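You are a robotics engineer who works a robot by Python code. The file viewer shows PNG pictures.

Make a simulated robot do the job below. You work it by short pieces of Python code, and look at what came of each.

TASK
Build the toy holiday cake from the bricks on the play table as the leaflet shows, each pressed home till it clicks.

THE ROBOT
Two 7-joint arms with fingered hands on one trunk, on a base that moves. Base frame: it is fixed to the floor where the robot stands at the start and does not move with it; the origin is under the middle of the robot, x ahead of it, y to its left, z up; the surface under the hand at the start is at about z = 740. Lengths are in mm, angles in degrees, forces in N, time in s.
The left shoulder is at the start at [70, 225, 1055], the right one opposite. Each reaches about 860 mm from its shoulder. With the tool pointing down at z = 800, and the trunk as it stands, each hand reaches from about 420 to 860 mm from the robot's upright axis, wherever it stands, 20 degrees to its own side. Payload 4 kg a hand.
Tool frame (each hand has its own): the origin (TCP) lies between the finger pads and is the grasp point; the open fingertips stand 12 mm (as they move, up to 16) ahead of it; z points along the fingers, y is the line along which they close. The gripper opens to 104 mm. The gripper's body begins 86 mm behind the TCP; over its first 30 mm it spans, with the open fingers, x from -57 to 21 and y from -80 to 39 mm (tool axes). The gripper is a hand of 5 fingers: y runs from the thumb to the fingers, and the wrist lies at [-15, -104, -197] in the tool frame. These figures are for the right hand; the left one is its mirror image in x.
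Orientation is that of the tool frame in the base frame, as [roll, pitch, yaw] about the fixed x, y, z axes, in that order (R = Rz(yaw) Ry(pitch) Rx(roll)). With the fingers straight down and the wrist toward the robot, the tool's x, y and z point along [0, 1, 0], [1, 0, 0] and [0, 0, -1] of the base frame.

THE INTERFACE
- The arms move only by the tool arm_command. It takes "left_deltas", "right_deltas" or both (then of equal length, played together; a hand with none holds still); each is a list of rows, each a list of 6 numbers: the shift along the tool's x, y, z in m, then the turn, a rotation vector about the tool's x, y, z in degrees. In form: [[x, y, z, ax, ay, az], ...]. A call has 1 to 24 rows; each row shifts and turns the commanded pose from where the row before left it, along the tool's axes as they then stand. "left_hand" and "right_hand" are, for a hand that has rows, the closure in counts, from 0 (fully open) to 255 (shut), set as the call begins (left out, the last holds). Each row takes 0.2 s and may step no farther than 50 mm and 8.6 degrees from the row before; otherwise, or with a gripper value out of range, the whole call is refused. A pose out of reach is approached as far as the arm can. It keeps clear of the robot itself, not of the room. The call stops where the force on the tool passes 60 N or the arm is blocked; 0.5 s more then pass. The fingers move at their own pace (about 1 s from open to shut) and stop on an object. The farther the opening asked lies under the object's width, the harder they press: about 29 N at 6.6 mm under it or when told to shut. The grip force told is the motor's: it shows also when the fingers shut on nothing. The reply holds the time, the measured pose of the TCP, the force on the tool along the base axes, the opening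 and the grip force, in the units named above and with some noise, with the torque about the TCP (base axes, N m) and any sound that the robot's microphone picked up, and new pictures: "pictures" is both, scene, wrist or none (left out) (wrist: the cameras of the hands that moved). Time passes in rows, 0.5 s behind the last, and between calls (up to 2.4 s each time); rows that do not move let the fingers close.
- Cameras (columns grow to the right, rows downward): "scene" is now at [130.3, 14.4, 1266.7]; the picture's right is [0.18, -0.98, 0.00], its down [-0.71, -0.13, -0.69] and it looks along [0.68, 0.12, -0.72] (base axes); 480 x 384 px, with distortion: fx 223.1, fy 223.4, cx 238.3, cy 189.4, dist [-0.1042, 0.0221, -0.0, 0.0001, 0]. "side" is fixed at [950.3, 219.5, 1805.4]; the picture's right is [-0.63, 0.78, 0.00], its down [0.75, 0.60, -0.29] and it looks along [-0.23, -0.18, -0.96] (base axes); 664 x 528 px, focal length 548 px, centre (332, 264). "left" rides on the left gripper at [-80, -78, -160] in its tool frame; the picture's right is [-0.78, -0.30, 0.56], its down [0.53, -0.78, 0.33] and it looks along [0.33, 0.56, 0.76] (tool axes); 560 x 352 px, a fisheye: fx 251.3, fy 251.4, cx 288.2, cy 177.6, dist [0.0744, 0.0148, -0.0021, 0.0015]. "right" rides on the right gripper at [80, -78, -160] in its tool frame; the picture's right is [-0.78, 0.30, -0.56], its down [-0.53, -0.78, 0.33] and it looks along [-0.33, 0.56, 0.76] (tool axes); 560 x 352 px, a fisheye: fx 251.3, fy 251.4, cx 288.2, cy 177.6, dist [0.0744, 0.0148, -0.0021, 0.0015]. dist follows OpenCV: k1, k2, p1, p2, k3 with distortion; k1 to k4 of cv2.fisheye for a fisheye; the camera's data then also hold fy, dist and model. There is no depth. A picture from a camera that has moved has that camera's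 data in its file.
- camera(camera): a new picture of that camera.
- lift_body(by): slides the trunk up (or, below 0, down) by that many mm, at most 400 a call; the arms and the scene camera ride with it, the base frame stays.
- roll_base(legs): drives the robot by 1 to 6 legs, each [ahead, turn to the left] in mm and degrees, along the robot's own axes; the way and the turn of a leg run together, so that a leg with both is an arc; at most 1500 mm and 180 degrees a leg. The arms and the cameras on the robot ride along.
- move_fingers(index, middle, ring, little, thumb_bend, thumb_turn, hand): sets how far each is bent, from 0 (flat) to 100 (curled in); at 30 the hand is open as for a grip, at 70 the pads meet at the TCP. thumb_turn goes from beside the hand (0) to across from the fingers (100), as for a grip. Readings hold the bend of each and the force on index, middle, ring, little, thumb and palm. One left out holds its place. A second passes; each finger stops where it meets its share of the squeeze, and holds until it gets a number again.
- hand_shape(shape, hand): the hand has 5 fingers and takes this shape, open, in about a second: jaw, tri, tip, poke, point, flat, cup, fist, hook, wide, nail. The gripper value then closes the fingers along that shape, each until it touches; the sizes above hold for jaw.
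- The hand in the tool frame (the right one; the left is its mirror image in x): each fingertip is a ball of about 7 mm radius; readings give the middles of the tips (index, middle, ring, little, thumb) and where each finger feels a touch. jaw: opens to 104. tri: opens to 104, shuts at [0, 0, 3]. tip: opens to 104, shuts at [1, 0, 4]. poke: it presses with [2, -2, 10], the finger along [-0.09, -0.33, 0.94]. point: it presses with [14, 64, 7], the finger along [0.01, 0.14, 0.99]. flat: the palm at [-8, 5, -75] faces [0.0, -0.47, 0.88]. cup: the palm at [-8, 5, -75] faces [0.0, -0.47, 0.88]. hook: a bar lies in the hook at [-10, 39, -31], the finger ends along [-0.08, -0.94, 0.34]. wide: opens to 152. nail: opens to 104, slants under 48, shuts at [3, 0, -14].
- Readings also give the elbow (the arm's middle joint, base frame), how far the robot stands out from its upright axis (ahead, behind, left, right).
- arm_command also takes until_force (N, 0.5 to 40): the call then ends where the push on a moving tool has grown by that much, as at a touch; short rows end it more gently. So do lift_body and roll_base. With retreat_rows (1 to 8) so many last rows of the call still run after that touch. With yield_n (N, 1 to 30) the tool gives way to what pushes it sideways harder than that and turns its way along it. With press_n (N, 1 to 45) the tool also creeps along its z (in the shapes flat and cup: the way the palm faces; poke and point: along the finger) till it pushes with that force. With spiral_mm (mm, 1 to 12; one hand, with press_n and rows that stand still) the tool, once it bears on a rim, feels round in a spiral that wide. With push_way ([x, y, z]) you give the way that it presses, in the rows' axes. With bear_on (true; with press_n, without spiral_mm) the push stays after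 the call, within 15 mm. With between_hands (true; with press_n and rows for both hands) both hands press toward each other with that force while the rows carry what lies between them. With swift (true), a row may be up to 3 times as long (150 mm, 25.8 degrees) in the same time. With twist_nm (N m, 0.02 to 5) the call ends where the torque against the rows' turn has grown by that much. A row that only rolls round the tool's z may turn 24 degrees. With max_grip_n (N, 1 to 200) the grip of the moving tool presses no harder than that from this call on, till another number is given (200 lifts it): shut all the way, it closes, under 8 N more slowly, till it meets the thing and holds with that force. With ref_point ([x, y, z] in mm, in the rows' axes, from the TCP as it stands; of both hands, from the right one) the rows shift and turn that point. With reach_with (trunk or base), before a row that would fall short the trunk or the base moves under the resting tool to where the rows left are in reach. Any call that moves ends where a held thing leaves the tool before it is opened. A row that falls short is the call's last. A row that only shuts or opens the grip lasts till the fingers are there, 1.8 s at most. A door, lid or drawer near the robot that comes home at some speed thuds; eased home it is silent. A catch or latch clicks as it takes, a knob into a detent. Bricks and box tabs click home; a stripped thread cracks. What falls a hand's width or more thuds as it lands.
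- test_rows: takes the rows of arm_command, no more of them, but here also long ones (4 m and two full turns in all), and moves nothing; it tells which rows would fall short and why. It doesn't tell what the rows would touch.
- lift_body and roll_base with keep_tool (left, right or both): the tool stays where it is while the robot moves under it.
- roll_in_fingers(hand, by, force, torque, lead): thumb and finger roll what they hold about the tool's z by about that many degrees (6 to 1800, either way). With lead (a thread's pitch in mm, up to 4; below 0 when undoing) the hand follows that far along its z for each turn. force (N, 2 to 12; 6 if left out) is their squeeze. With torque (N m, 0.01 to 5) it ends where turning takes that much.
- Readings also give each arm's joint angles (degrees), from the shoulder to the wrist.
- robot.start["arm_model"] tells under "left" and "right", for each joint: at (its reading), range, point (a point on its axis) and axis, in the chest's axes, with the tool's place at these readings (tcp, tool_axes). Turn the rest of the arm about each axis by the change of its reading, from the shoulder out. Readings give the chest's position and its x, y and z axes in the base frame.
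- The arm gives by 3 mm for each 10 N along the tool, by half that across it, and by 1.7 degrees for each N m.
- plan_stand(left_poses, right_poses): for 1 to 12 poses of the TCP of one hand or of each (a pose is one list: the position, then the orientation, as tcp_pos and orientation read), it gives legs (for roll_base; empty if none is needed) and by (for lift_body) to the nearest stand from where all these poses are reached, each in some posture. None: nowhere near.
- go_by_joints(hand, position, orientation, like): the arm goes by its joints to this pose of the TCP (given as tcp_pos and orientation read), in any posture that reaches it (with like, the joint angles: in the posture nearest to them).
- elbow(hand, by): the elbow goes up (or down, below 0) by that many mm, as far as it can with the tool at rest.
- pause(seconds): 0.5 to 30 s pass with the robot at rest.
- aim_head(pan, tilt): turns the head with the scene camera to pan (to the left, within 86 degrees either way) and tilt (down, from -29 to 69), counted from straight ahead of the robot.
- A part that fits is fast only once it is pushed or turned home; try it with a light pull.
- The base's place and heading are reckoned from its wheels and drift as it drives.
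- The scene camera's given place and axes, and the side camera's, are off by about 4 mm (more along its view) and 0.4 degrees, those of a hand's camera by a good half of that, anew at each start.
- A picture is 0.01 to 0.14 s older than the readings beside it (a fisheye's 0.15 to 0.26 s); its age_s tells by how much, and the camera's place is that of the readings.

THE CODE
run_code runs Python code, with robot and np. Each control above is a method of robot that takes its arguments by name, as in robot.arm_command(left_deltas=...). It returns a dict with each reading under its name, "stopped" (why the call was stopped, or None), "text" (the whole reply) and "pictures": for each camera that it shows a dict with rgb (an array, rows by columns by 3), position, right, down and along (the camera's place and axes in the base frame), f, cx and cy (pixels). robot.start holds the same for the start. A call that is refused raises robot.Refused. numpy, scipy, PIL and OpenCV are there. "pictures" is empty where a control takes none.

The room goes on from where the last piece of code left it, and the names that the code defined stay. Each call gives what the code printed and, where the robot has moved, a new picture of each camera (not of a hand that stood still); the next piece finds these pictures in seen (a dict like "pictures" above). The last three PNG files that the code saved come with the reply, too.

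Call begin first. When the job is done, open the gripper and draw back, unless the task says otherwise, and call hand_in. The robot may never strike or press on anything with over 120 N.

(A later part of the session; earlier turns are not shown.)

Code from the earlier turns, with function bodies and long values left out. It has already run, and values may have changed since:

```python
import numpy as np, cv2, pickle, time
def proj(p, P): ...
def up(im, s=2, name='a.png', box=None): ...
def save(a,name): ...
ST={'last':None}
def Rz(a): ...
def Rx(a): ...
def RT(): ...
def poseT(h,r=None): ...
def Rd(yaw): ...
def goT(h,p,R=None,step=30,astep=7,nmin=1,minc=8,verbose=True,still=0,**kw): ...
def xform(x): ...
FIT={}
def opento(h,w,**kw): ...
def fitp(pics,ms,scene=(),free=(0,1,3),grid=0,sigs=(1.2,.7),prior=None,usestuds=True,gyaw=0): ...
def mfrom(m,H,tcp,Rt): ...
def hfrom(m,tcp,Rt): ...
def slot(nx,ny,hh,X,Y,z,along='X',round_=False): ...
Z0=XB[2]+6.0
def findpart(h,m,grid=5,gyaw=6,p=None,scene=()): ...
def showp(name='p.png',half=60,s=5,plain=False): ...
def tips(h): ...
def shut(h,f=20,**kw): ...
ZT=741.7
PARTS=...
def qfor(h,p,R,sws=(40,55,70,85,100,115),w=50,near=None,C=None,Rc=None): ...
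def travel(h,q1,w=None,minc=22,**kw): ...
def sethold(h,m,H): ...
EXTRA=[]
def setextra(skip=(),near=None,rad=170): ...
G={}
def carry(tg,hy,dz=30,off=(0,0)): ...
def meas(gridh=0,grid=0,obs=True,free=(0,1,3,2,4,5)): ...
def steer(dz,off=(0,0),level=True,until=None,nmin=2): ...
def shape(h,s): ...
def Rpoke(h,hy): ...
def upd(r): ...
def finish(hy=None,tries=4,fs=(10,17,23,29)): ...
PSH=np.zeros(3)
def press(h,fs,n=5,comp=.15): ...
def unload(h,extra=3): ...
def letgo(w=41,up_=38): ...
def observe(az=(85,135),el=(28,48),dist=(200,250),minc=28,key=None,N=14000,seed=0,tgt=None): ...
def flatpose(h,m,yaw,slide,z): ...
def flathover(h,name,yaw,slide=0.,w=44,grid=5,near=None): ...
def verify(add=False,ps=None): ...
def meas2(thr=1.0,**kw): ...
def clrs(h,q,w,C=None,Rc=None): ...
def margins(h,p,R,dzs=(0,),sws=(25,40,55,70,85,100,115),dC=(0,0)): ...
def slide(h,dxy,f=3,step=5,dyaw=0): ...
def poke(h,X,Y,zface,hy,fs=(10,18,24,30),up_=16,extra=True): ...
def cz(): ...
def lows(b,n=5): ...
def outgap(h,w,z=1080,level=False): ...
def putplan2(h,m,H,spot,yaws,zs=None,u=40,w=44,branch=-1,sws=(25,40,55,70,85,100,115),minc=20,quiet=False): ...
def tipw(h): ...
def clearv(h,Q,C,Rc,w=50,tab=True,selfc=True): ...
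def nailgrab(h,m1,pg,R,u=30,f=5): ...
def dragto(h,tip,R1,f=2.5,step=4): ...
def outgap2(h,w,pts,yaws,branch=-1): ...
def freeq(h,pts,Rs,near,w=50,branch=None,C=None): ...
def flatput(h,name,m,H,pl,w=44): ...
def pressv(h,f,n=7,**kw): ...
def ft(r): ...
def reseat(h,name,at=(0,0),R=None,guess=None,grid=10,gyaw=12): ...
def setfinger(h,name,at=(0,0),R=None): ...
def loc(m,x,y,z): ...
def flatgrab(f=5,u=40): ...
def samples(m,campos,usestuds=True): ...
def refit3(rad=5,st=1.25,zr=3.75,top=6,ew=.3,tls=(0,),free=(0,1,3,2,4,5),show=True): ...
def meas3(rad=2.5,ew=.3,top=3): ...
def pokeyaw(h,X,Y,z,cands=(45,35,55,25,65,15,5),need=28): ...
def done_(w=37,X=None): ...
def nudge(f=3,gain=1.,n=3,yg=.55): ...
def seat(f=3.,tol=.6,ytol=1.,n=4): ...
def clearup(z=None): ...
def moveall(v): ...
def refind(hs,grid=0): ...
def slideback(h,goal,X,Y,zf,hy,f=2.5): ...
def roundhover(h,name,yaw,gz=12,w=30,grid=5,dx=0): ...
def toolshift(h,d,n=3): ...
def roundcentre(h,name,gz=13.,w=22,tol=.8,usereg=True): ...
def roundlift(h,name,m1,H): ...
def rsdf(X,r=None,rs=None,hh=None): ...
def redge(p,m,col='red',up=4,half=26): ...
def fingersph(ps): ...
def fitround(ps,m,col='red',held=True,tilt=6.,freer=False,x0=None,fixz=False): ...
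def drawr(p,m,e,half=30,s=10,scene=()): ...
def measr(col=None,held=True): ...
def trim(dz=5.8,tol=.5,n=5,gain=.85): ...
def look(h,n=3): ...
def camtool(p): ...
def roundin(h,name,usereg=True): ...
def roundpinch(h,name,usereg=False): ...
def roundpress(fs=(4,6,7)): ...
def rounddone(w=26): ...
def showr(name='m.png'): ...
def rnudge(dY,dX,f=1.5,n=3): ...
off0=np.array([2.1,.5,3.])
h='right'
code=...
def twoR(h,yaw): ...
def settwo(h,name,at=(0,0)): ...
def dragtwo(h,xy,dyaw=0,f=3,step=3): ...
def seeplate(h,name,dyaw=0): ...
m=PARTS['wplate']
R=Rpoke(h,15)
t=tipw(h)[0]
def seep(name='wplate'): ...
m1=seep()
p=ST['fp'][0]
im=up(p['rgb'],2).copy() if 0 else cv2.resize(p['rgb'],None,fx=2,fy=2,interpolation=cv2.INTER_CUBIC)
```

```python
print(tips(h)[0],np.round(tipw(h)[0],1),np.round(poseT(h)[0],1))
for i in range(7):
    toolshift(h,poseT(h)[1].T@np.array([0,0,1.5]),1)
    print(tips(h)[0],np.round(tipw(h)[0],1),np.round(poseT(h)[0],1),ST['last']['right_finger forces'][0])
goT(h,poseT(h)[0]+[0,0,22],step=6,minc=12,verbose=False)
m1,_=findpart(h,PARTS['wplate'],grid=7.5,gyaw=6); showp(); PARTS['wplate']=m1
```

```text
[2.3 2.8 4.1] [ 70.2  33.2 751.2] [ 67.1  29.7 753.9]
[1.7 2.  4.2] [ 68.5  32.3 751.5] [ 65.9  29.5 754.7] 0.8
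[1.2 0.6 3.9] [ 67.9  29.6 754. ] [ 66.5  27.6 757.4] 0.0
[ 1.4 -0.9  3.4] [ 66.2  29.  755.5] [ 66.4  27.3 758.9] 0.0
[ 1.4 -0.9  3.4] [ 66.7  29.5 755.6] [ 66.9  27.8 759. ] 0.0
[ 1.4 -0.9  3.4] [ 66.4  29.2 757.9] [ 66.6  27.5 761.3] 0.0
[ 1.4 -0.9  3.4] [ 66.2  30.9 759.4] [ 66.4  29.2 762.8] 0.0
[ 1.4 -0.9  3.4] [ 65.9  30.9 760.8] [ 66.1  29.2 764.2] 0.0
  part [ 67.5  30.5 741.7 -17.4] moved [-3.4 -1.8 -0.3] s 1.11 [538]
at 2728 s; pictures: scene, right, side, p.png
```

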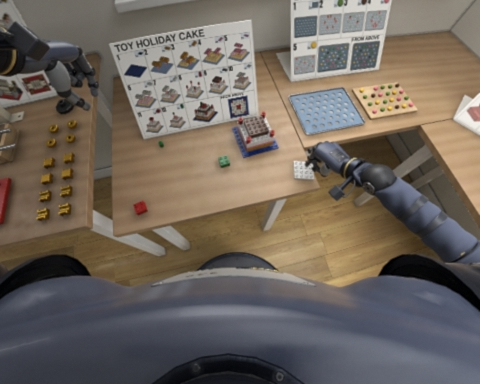

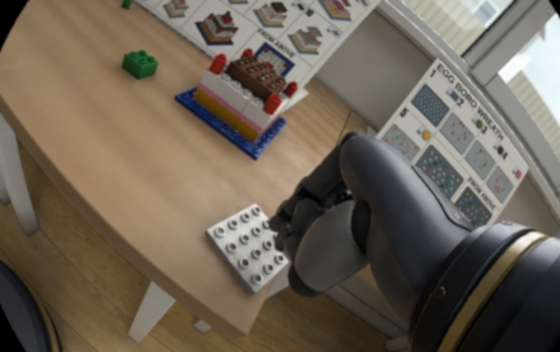

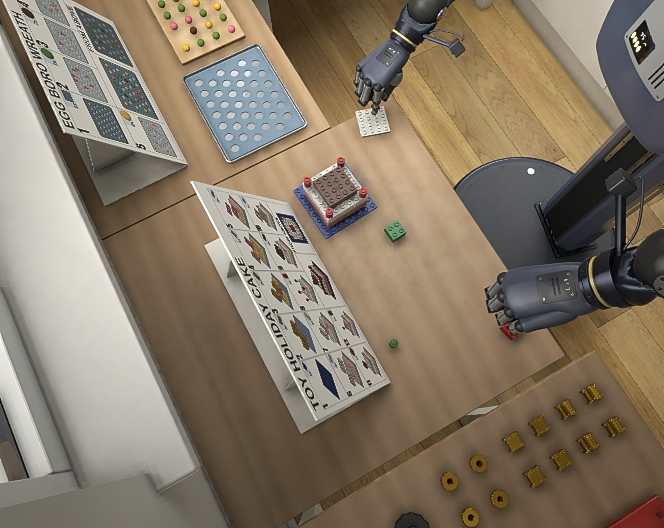

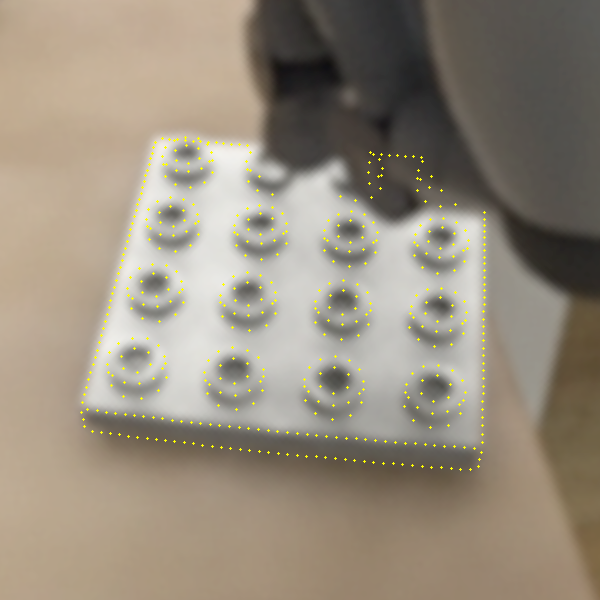

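```python
setfinger(h,'wplate',(0,0),R)
dragto(h,(40,20),R,f=2.5,step=2.5); m1=seep()
t=tipw(h)[0]; goal=np.array([27.,14.5]); dragto(h,t[:2]+goal-m1['x'][:2],R,f=2.5,step=1.5); m1=seep()
for i in range(5): toolshift(h,poseT(h)[1].T@np.array([.3,.2,1.6]),1)
goT(h,poseT(h)[0]+[0,0,24],step=6,minc=12,verbose=False)
m1,_=findpart(h,PARTS['wplate'],grid=7.5,gyaw=6); showp(); PARTS['wplate']=m1
```

```text
pressv 3.5 tips [[66.3, 31.7, 9.6], [48.6, 26.8, 50.1]] F [-0.3 -0.4  2.6] [5.1, 0.1, 0.1, 0.0, 0.0, 0.1] w 0.5 
  tip [ 42.4  21.9 752.2] F [-0.7  1.1  2.6] q [ -9.  57. -27. 111.  43. -17.   7.] sw 80 cz 1199 [('leaf', 246), ('strutR', 288)] 
  part [ 43.   23.1 741.7 -17. ] moved [0.6 1.2 0.5] s 1.04 [385]
  tip [ 25.6  12.4 752.8] F [-0.2  0.9  3.2] q [-14.  59. -25. 112.  42. -14.   8.] sw 84 cz 1199 [('leaf', 264), ('strutR', 306)] 
  part [ 24.2  12.3 741.7 -17.7] moved [-1.4 -0.  -0.7] s 1.08 [386]
  part [ 25.3  12.7 741.7 -17.6] moved [1.1 0.4 0. ] s 1.14 [552]
at 2744 s; pictures: scene, right, side, h.png, p.png
```

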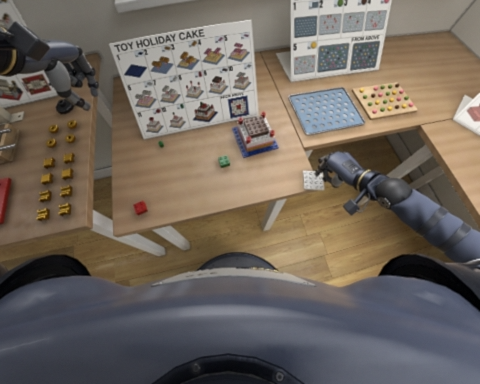

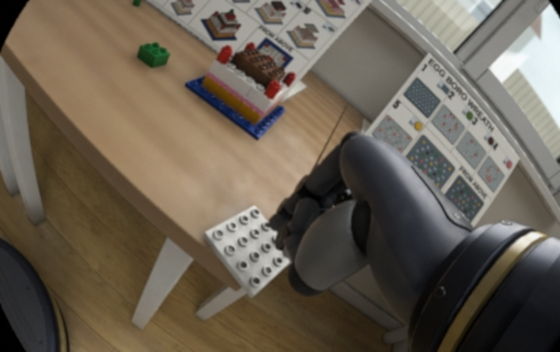

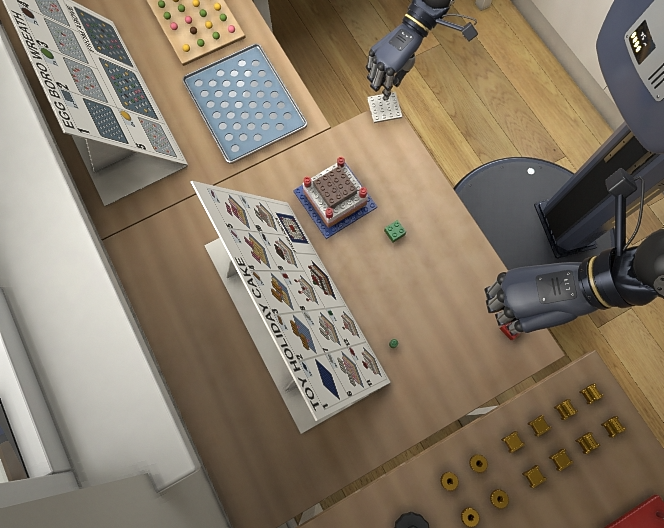

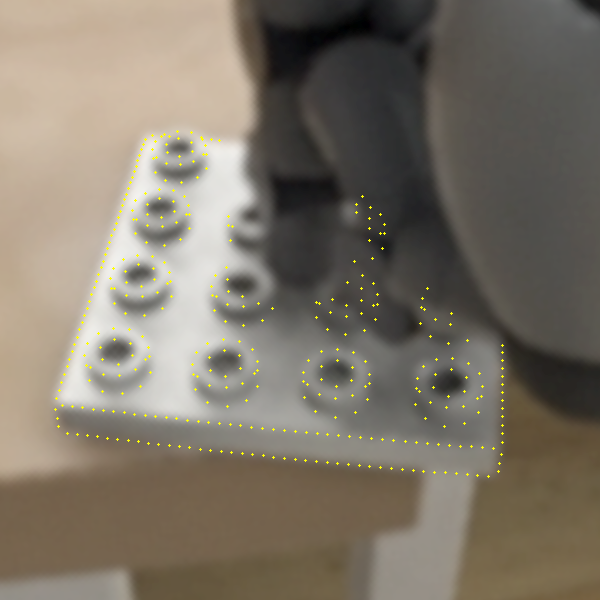

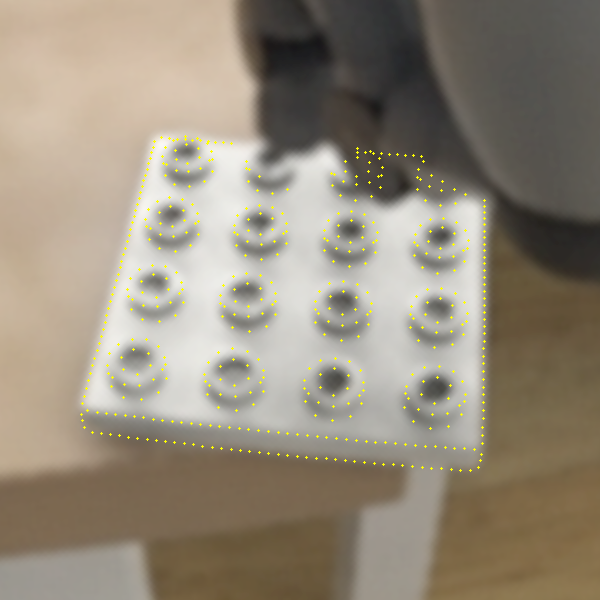

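```python
goT(h,poseT(h)[0]+[0,0,35],step=10,minc=12,verbose=False); shape(h,'tip'); opento(h,80); upd(robot.pause(seconds=1.5)); print(tips(h))
m=PARTS['wplate']; setextra(['wplate'],m['x'],300)
def pinchpose(m,s=-14,z=1.5):
    R=twoR(h,m['x'][3]); return np.r_[m['x'][:2]+Rd(m['x'][3])[:2,0]*s,ZT+z]-R@tips(h).mean(0),R
p,R=pinchpose(m)
travel(h,qfor(h,p+[0,0,50],R,sws=(45,60),w=80,near=np.array([0,40,-35,115,10,-70,40.])),80)
goT(h,p+[0,0,24],R,step=8,minc=8)
def platein():
    pic=look(h,3); m0=PARTS['wplate']; m1=fitp([pic],m0,(),free=(0,1,3),grid=5,gyaw=3); s1=FIT['s']; m2=fitp([pic],m1,(),free=(0,1,2,3)); ST['fp']=(pic,m2); showp(half=75,s=4)
    tc,Rt=camtool(pic); tw=tips(h)@Rt.T+tc
    for mm in (m1,m2):
        Rm_,t_=xform(mm['x']); print('  plate',np.round(mm['x'][:4],1),'tips in plate frame',np.round((tw-t_)@Rm_,1).tolist())
    print('  s',s1,FIT['s'],'tipw',np.round(tipw(h)-[0,0,ZT],1).tolist()); PARTS['wplate']=m1; return m1,m2
m1,m2=platein()
```

```text
[[  0.3  46.6   3.7]
 [  0.2 -47.9   3.6]]
  path 5 clr [42, 43, 43, 29]
  real clr [45, 43, 48, 31]
r T [ 19.8  -0.9 795.8] yaw -17.6 tilt [-0.1  0.2] F [ 0.   0.7 -1.5] w 80.4 gf 0.1 q [ -3  49 -24 127  15 -71  49] clr 106 table 58 stop None []
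r T [ 24.7  -0.9 773.3] yaw -17.5 tilt [-0.1  0.1] F [-0.  -0.2  0.2] w 80.4 gf 0.1 q [ -4  47 -26 124  12 -67  49] clr 82 table 58 stop None []
  plate [ 26.2  12.8 741.7 -17.8] tips in plate frame [[48.6, -14.3, 28.2], [-45.9, -14.9, 28.1]]
  plate [ 26.4  12.4 740.8 -17.9] tips in plate frame [[48.3, -14.0, 29.1], [-46.2, -14.7, 29.0]]
  s 1.21 1.21 tipw [[69.2, -14.5, 28.1], [-20.9, 13.8, 28.0]]
at 2756 s; pictures: scene, right, side, p.png
```

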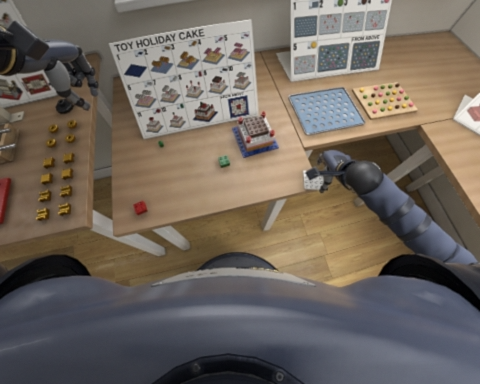

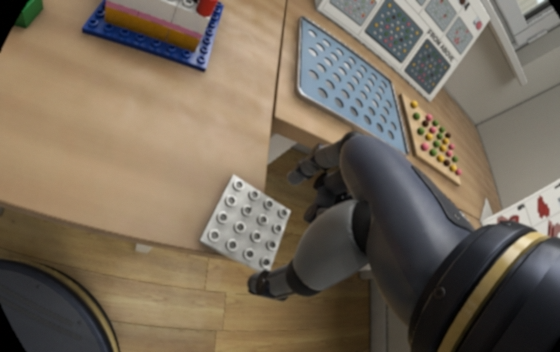

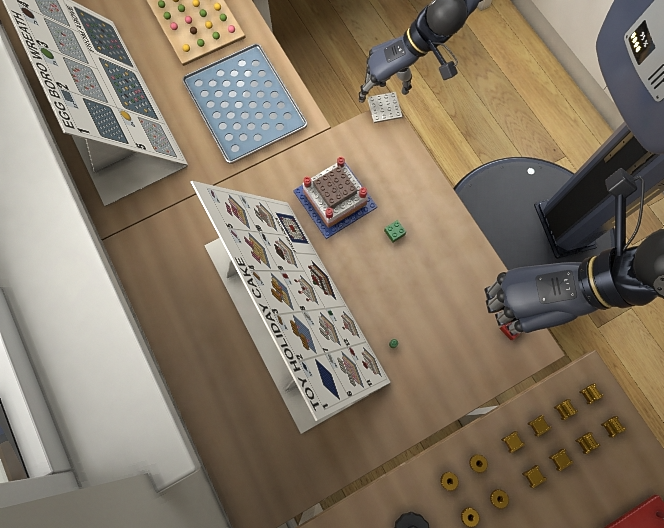

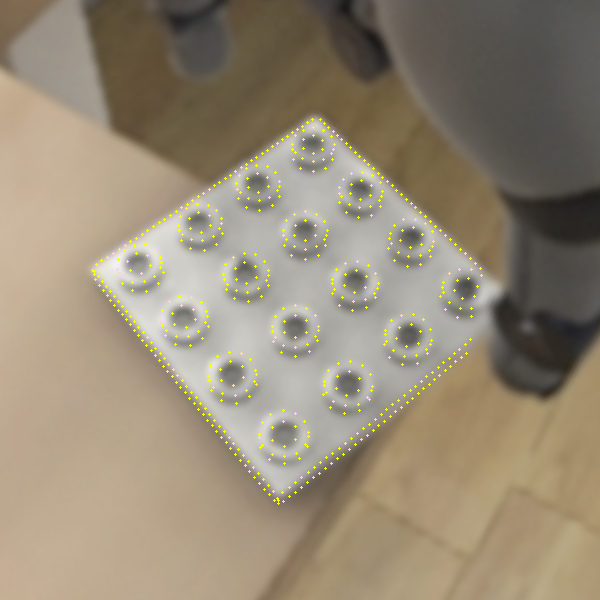

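```python
def plateshift(m2,zt=3.2,s=-14,until=3,n=6):
    pic=ST['fp'][0]; tc,Rt=camtool(pic); Rm_,t_=xform(m2['x']); mid=((tips(h)@Rt.T+tc-t_)@Rm_).mean(0)
    d=Rt.T@(Rm_@(np.array([0,s,zt])-mid)); print('  shift',np.round(d,1))
    r=upd(robot.arm_command(right_deltas=[[float(x) for x in d/1000/n]+[0.]*3]*n+[[0.]*6],until_force=until)); print('  ',r['stopped'],np.round(RT().T@np.array(r['right_wrist_force']),1),r['right_finger forces'])
plateshift(m2,zt=16); m1,m2=platein(); plateshift(m2); m1,m2=platein()
```

```text
shift [ 0.3 -1.1 13. ]
   None [-0.4 -0.1  0.3] [0.0, 0.0, 0.1, 0.1, 0.0, 0.0]
  plate [ 24.7  14.  741.7 -17.8] tips in plate frame [[47.7, -13.2, 12.6], [-46.8, -13.9, 12.6]]
  plate [ 25.8  12.8 738.8 -17.7] tips in plate frame [[46.3, -12.5, 15.5], [-48.2, -13.0, 15.5]]
  s 1.11 1.2 tipw [[66.5, -12.9, 14.0], [-23.6, 15.4, 13.9]]
  shift [-1.3  1.  12.3]
   None [0.5 0.5 0.4] [0.1, 0.1, 0.0, 0.0, 0.0, 0.0]
  plate [ 25.8  13.4 741.7 -17.8] tips in plate frame [[47.5, -13.7, 1.2], [-47.0, -14.3, 1.1]]
  plate [ 26.2  12.9 740.5 -17.7] tips in plate frame [[46.9, -13.4, 2.4], [-47.6, -14.0, 2.3]]
  s 1.15 1.17 tipw [[67.5, -13.6, 1.0], [-22.7, 14.7, 0.9]]
at 2760 s; pictures: scene, right, side, p.png
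```

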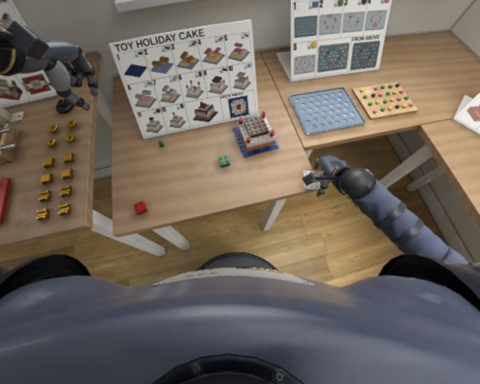

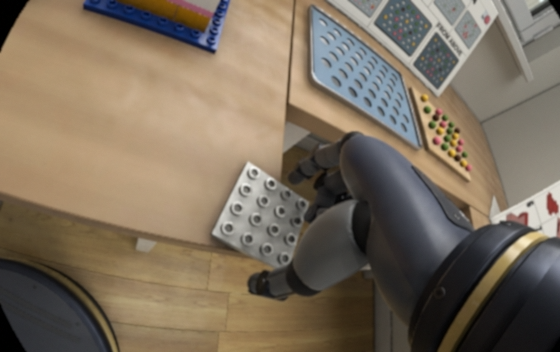

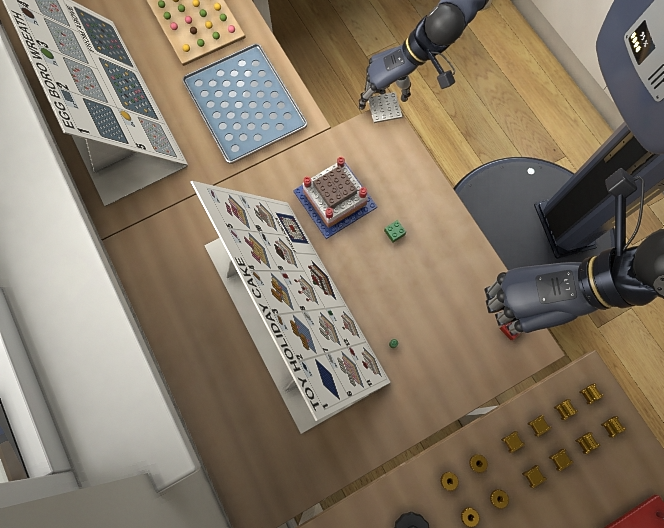

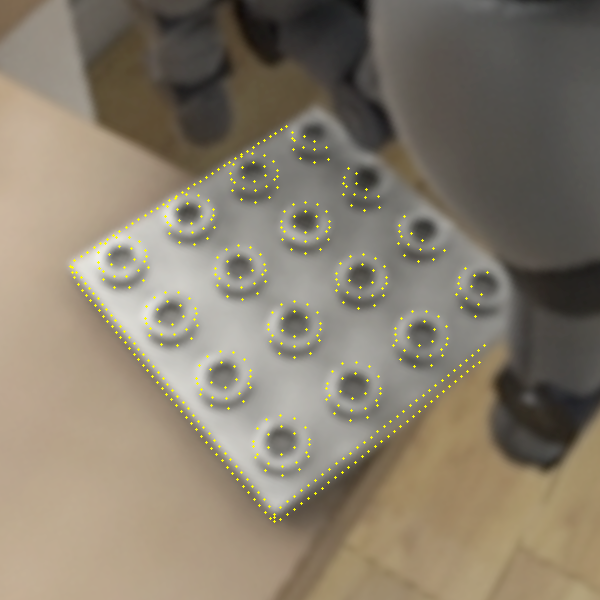

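```python
shut(h,4,n=8); m1,m2=platein(); print(ST['last']['right_touch'])
t=tips(h)
if 70<t[0,1]-t[1,1]<82:
    shut(h,12,n=5); m1,m2=platein(); print(ST['last']['right_touch'])
```

```text
r T [ 23.   -0.  746.4] yaw -17.5 tilt [-0.1  0.1] F [-0.  -0.2 -0.1] w 60.6 gf 4.4 q [ -5  45 -27 120  10 -64  49] clr 56 table 58 stop None []
  tips [[-0.1, 36.1, 3.7], [0.3, -38.4, 3.0]] [3.3, 0.1, 0.0, 0.0, 3.3, 0.0]
  plate [ 25.4  13.1 741.7 -17.5] tips in plate frame [[37.2, -13.9, 1.2], [-37.3, -13.7, 1.8]]
  plate [ 26.   12.3 739.8 -17.6] tips in plate frame [[36.4, -13.3, 3.1], [-38.1, -13.1, 3.6]]
  s 1.16 1.19 tipw [[57.4, -10.9, 1.1], [-13.6, 11.8, 1.6]]
[[0.0, 30.5, 3.8], None, None, None, [-0.5, -32.6, 2.7]]
r T [ 23.   -0.  746.4] yaw -17.5 tilt [-0.1  0.1] F [-0.1  0.1 -0.2] w 58.2 gf 11.7 q [ -5  45 -27 120  10 -64  49] clr 56 table 58 stop None []
  tips [[-0.1, 36.1, 3.7], [0.1, -36.6, 3.5]] [11.3, 0.0, 0.0, 0.1, 11.3, 0.1]
  plate [ 26.1  13.2 741.7 -17.4] tips in plate frame [[36.5, -14.3, 1.2], [-36.2, -14.0, 1.3]]
  plate [ 26.9  12.4 739.7 -17.4] tips in plate frame [[35.5, -13.8, 3.2], [-37.2, -13.5, 3.2]]
  s 1.18 1.2 tipw [[57.4, -10.9, 1.1], [-11.9, 11.1, 1.1]]
[[0.1, 31.3, 4.2], None, None, None, [0.0, -31.8, 3.1]]
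at 2765 s; pictures: scene, right, side, p.png
```

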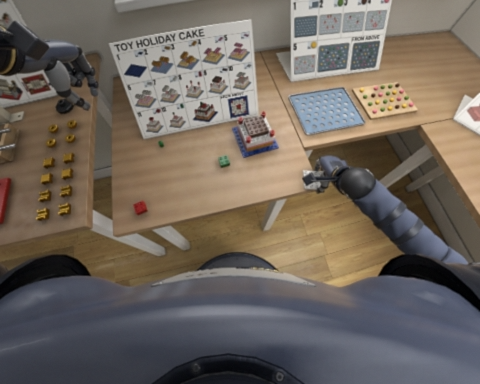

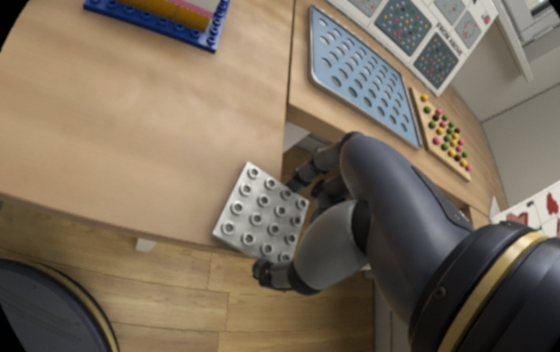

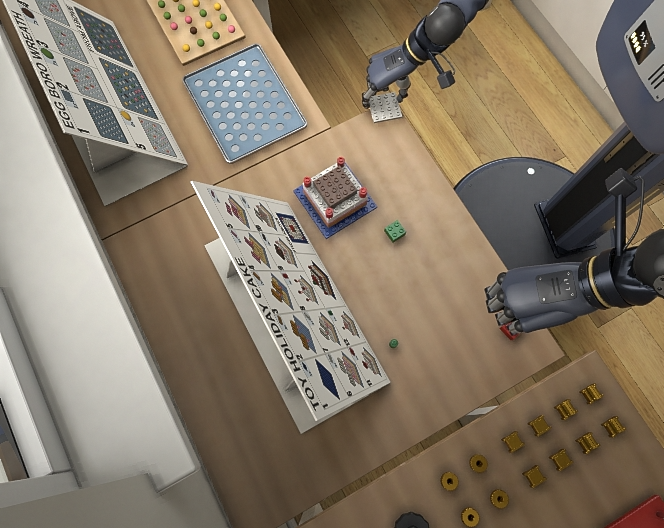

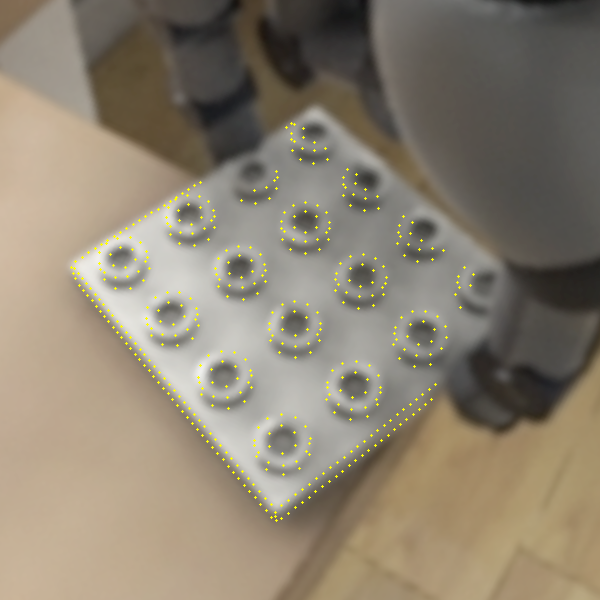

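```python
shut(h,16,n=4); m1,m2=platein(); pic=ST['fp'][0]; H=hfrom(m2,*camtool(pic)); Rr=poseT(h)[1]
toolshift(h,Rr.T@np.array([0,0,16.]),5); toolshift(h,Rr.T@np.array([40,55,10.]),8)
q=look(h,3); m0=mfrom(m2,H,*camtool(q)); mm=fitp([q],m0,(),free=(0,1,2,3,4,5),prior={2:2.,4:4,5:4}); print(np.round(mm['x'],1),FIT['s'],np.round(FIT['v'],1)); ST['fp']=(q,mm); showp(half=75,s=4)
H=hfrom(mm,*camtool(q)); sethold(h,m2,H); del PARTS['wplate']; G.update(h=h,m=m2,H=H,name='wplate'); print(np.round(H[1],1),tips(h),ST['last']['right_finger forces'])
```

```text
r T [ 23.   -0.  746.3] yaw -17.5 tilt [-0.1  0.1] F [ 0.1  0.1 -0.1] w 57.3 gf 15.7 q [ -5  45 -27 120  10 -64  49] clr 56 table 58 stop None []
  tips [[0.2, 34.3, 3.9], [-0.2, -38.0, 3.2]] [14.7, 0.1, 0.0, 0.1, 14.6, 0.0]
  plate [ 25.8  13.6 741.7 -17.6] tips in plate frame [[35.2, -14.2, 1.0], [-37.1, -14.7, 1.6]]
  plate [ 26.3  13.  740.2 -17.6] tips in plate frame [[34.5, -13.7, 2.5], [-37.8, -14.3, 3.1]]
  s 1.17 1.2 tipw [[55.7, -10.1, 0.8], [-13.3, 11.2, 1.3]]
[ 67.5  69.1 766.2 -17.8  -0.8  -0.4] 1.21 [-0.2  0.4  0.4 -0.1 -1.  -0.1]
[14.2 -0.4  6. ] [[  0.2  34.3   3.9]
 [ -0.2 -38.    3.2]] [14.7, 0.1, 0.0, 0.0, 14.7, 0.0]
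at 2770 s; pictures: scene, right, side, p.png
```

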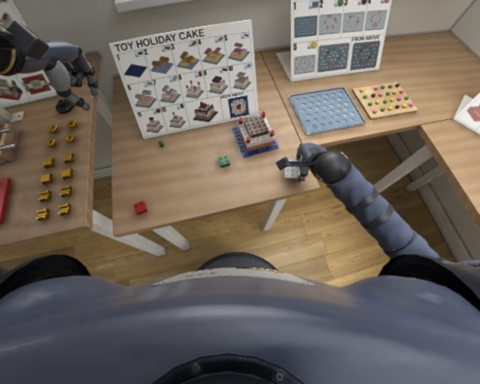

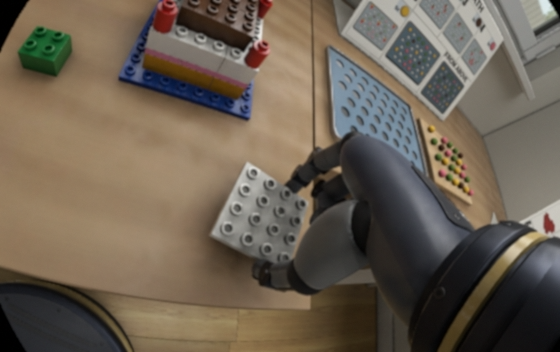

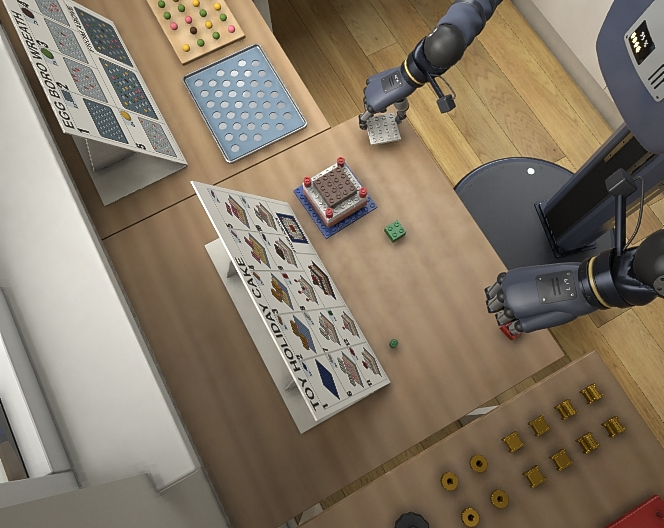

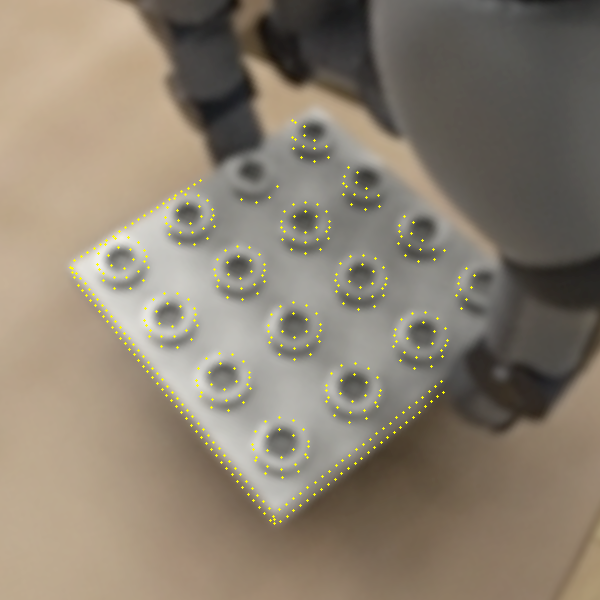

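```python
tg=slot(4,4,6.4,4,4,Z0+64,'X'); carry(tg,4,dz=24)
observe(az=(95,140),el=(20,38),N=30000)
meas(grid=2.5); refit3(top=4); cz()
```

```text
path 7 clr [50, 45, 44, 45, 46, 31]
  real clr [49, 44, 44, 46, 51, 30]
r T [228.4 136.7 858.3] yaw 4.5 tilt [0.4 0.8] F [-0.2  0.1  0.1] w 57.3 gf 16.0 q [ 48  27 -57  96  33 -71  36] clr 87 leaf 56 stop None []
r T [230.7 136.  842.7] yaw 4.5 tilt [0.3 1.1] F [ 0.1 -0.5 -0.3] w 57.3 gf 15.1 q [ 46  27 -57  94  32 -69  36] clr 77 leaf 56 stop None []
  obs c 41 [ 16.  17. -38.  97. -21. -28.  33.] [286. 253. 845.] az/el [137.  30.] 207 los 0.86
  path 10 clr [106, 76, 53, 43, 43, 47, 30, 27, 28]
  real clr [76, 56, 43, 49, 52, 31, 28, 37]
l T [285.3 252.4 845.4] yaw -46.2 tilt [-41.6  12.4] F [-0.1 -0.3 -0.4] w 19.4 gf 0.1 q [ 16  17 -37  97 -21 -28  32] clr 46 ltable 6 stop None []
  reg [([0.4, 0.0, 0.0, -0.5, 0.0, -0.0], np.float64(1.02), 2129), ([-0.1, 0.8, 0.0, 0.0, 0.2, -0.1], np.float64(1.2), 2589)] held [-0.6 -0.   0.6 -0.8 -0.3  0.7] 1.14 [487, 559]
  OFF Y -0.07 X -0.18 dz 25.45 yaw -0.16 tilt 0.1 0.6
   [([0.2, -0.0, -0.0], 1.05), ([0.2, -0.0, -0.0], 1.05), ([1.8, -1.6, -3.6], 0.86), ([0.2, -0.0, -0.1], 1.05)]
  OFF Y 0.10 X -0.13 dz 25.41 yaw 0.33 tilt 0.2 0.5 H [14.2 -0.9  5.4]
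   corners (6,2):25.6 (2,2):25.8 (6,6):25.0 (2,6):25.2
at 2786 s; pictures: scene, right, left, side, m.png
```

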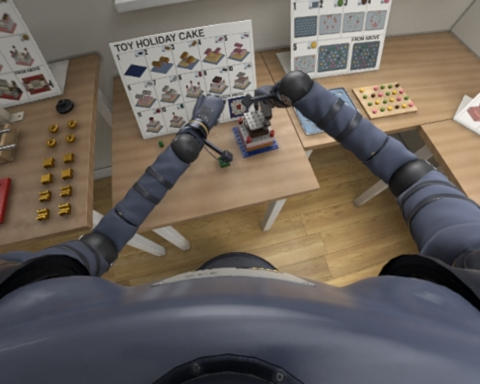

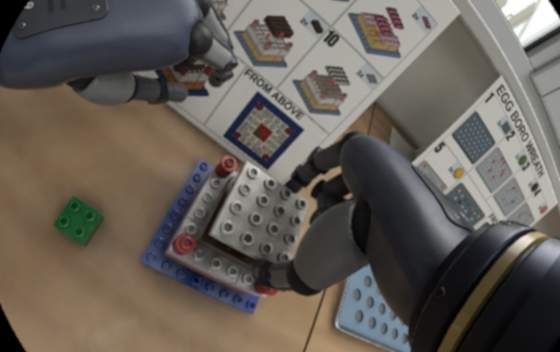

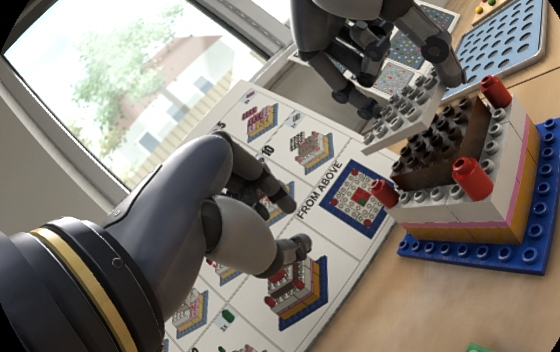

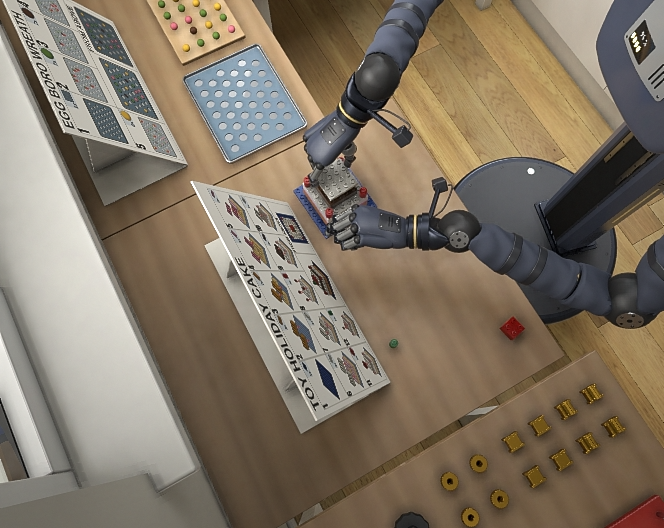

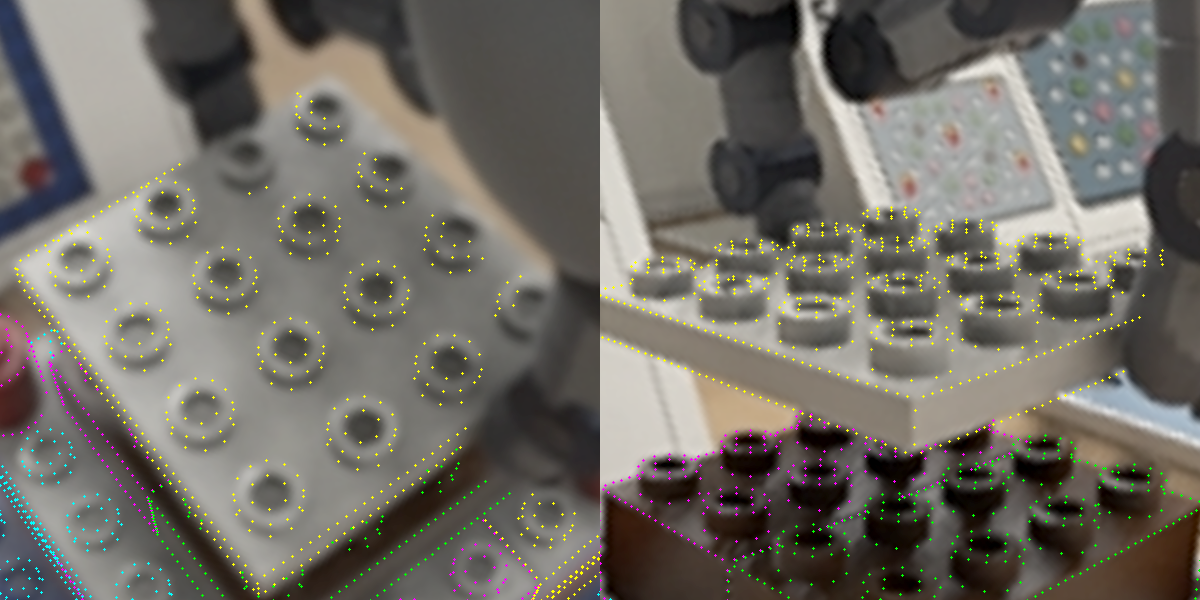

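```python
steer(12); meas3(); steer(6.5,until=3); meas3()
ok=seat(); print('seat',ok); cz()
```

```text
reg [([0.2, 0.3, -0.6, -0.5], 1.03), ([-0.4, 0.5, 0.0, -0.0], 1.23)]
   [([0.5, 0.4, 0.1], 1.17), ([0.5, 0.4, 0.1], 1.16), ([0.5, 0.4, 0.1], 1.17)]
  OFF Y 0.45 X 0.30 dz 11.71 yaw 0.12 tilt -0.1 -0.1 H [14.6 -0.4  5.3]
  reg [([0.2, -0.3, -1.3, -0.5], 1.03), ([-0.5, 0.5, 0.1, -0.0], 1.22)]
   [([-0.0, -0.1, -0.9], 1.22), ([-0.0, -0.1, -0.9], 1.22), ([0.0, -0.1, -0.9], 1.22)]
  OFF Y 0.47 X 1.36 dz 6.81 yaw -0.37 tilt -0.0 -0.2 H [14.4 -0.5  6.1]
   press 3.0 z 819.1 F [-0.1 -0.2  1.3] w 56.2 
  reg [([1.7, -0.2, -0.8, -0.8], 1.01), ([-0.1, 0.1, 0.1, -0.3], 1.25)]
   [([0.1, 0.3, 1.3], 1.2), ([0.1, 0.4, 1.3], 1.2), ([0.8, 0.1, -3.1], 0.85)]
  OFF Y 0.24 X 0.02 dz 3.54 yaw 0.20 tilt 0.4 -0.3 H [14.8 -0.3  4.9]
seat True
   corners (6,2):3.1 (2,2):3.6 (6,6):3.5 (2,6):4.0
at 2793 s; pictures: scene, right, side, m.png
```

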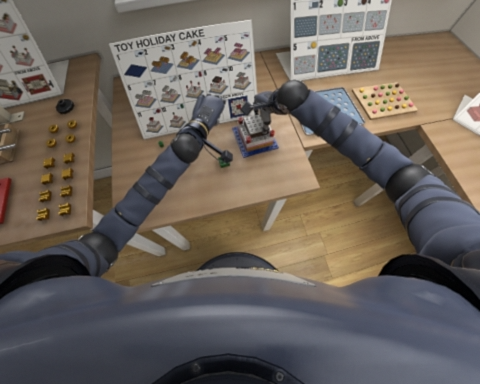

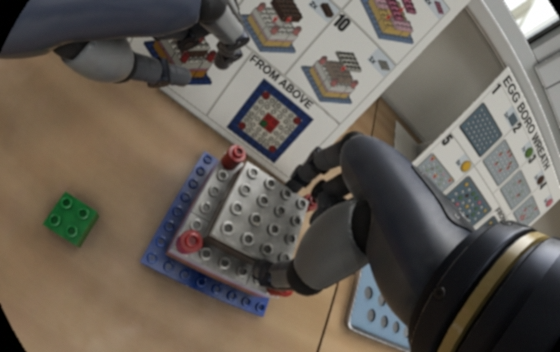

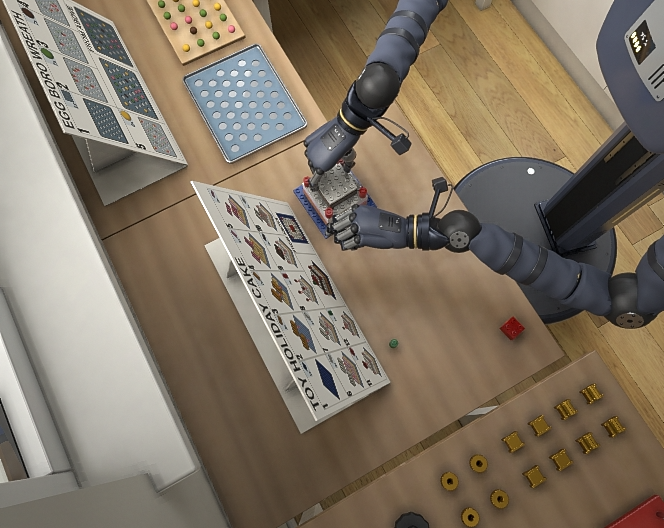

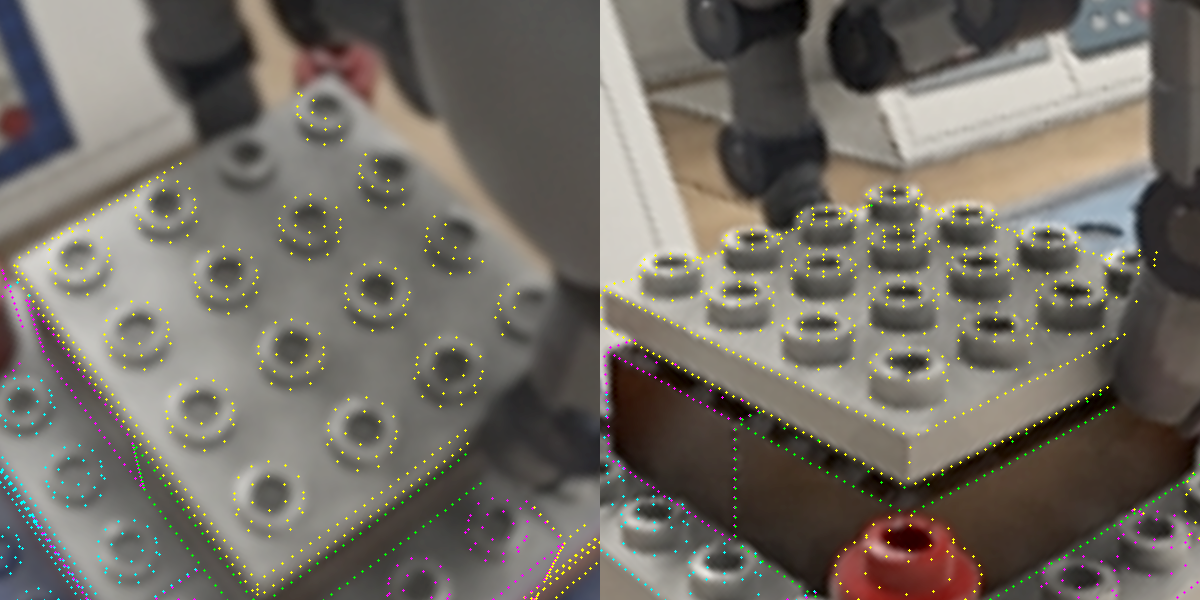

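```python
press('right',[5]); letgo(74); o=verify(); cz()
if np.hypot(o[0],o[1])<.9 and o[2]<4.2:
    hy=pokeyaw(h,4,4,tg['x'][2]+tg['h']+8); print(hy); ck=finish(hy,tries=2); cz(); print('CLICK',ck)
```

```text
press 5 z 819.4 F [ 0.2 -0.1  3.9] w 55.9 
   open F [0.  0.7 0.1]
  FINAL Y 0.08 X -0.08 dz 3.65 yaw 0.06 tilt -0.3 -0.5 s [1.0, 1.33, 1.33] reg [[0.8, 0.4, -0.3, -0.7, 0.2, 0.0], [-0.1, 0.1, -0.0, -0.3, 0.4, -0.2]]
   corners (6,6):3.6 (6,2):3.2 (2,6):4.1 (2,2):3.7
45
  poke at 4.0 4.0 corners [3.6 3.2 4.1 3.7]
   press 4 z 832.5 F [-0.5  0.2  2.9] w 0.0 
   press 10 z 832.2 F [-1.8 -0.8  8.5] w 0.0 
   press 17 z 832.8 F [-3.3 -0.9 16.7] w 0.0 
   press 23 z 832.4 F [-3.9 -1.8 22.5] w 0.0 
   press 29 z 832.1 F [-2.5 -2.  27.4] w 0.0 
   tip at [1.4 2.2 8.4]
  FINAL Y 0.21 X 0.32 dz 2.00 yaw 0.23 tilt 1.7 2.0 s [1.28, 1.28, 1.28] reg [[-0.2, 0.6, -0.7, -0.3, 0.4, 0.1], [-0.1, 0.3, 0.1, -0.4, 0.5, -0.2]]
  poke at 4.5 3.5 corners [ 2.2  4.1 -0.1  1.9]
   press 4 z 832.0 F [-0.2  0.2  1.7] w 0.0 
   press 10 z 829.6 F [-0.6  0.7  7.8] w 0.0 
   press 17 z 829.1 F [-0.8  0.6 15.9] w 0.0 
   press 23 z 828.8 F [-1.8 -0.2 22.2] w 0.0 
   press 29 z 831.5 F [-2.3 -0.7 28.4] w 0.0 
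   tip at [3.1 2.  6.6]
  FINAL Y 0.37 X 0.30 dz 1.64 yaw 0.27 tilt 1.0 1.4 s [1.29, 1.29, 1.29] reg [[0.4, 0.3, -1.3, -0.3, 0.5, 0.1], [-0.0, 0.2, 0.0, -0.4, 0.5, -0.3]]
   corners (6,6):1.9 (6,2):2.9 (2,6):0.3 (2,2):1.4
CLICK False
at 2828 s; pictures: scene, right, side, m.png
```

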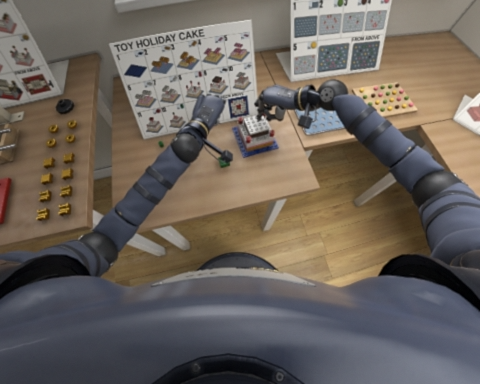

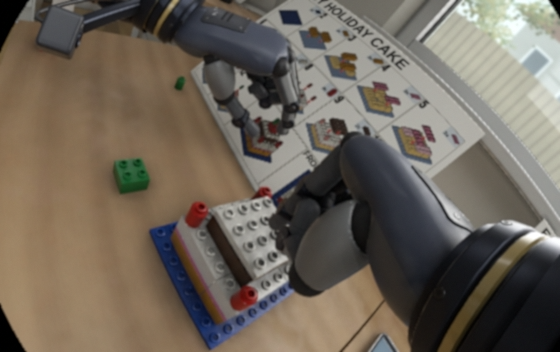

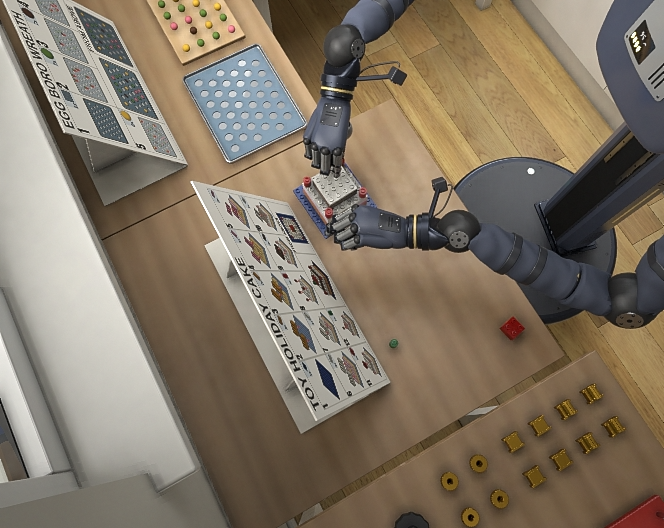

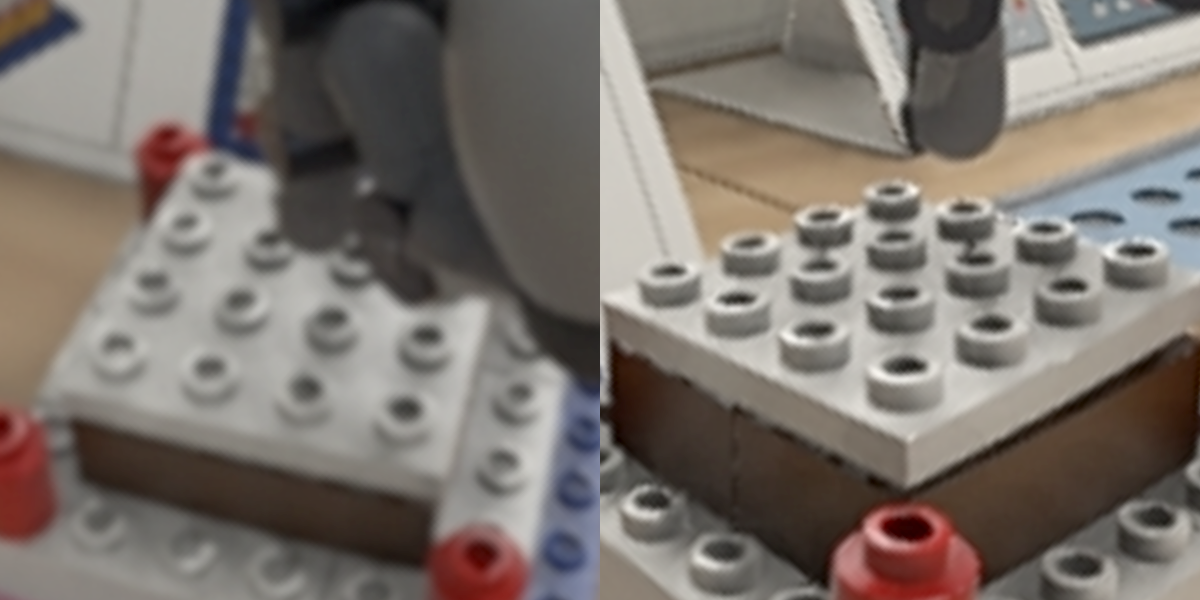

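```python
zf=tg['x'][2]+tg['h']
ck=poke(h,5.15,2.85,zf+2+2,45,fs=(10,17,23,29,33),up_=28); o=verify(); cz(); print(ck)
```

```text
press 4 z 828.5 F [0.6 0.4 2. ] w 0.0 
   press 10 z 828.4 F [-0.1 -0.   8.2] w 0.0 
   press 17 z 828.6 F [-2.1 -1.  15.2] w 0.0 
   press 23 z 826.6 F [-1.6 -0.5 21.5] w 0.0 
   press 29 z 824.2 F [-4.4 -1.3 27.8] w 0.0 
   press 33 z 824.0 F [-7.6 -4.2 32.4] w 0.0 
   tip at [-0.7 -1.5  0.2]
  FINAL Y 0.17 X -0.19 dz 1.04 yaw 0.05 tilt -1.3 -1.1 s [1.37, 1.37, 1.37] reg [[4.7, 1.0, -0.5, -0.2, 0.5, 0.1], [3.8, 2.0, -0.1, -0.3, 0.5, -0.3]]
   corners (6,6):1.2 (6,2):-0.3 (2,6):2.4 (2,2):0.9
False
at 2842 s; pictures: scene, right, side, m.png
```

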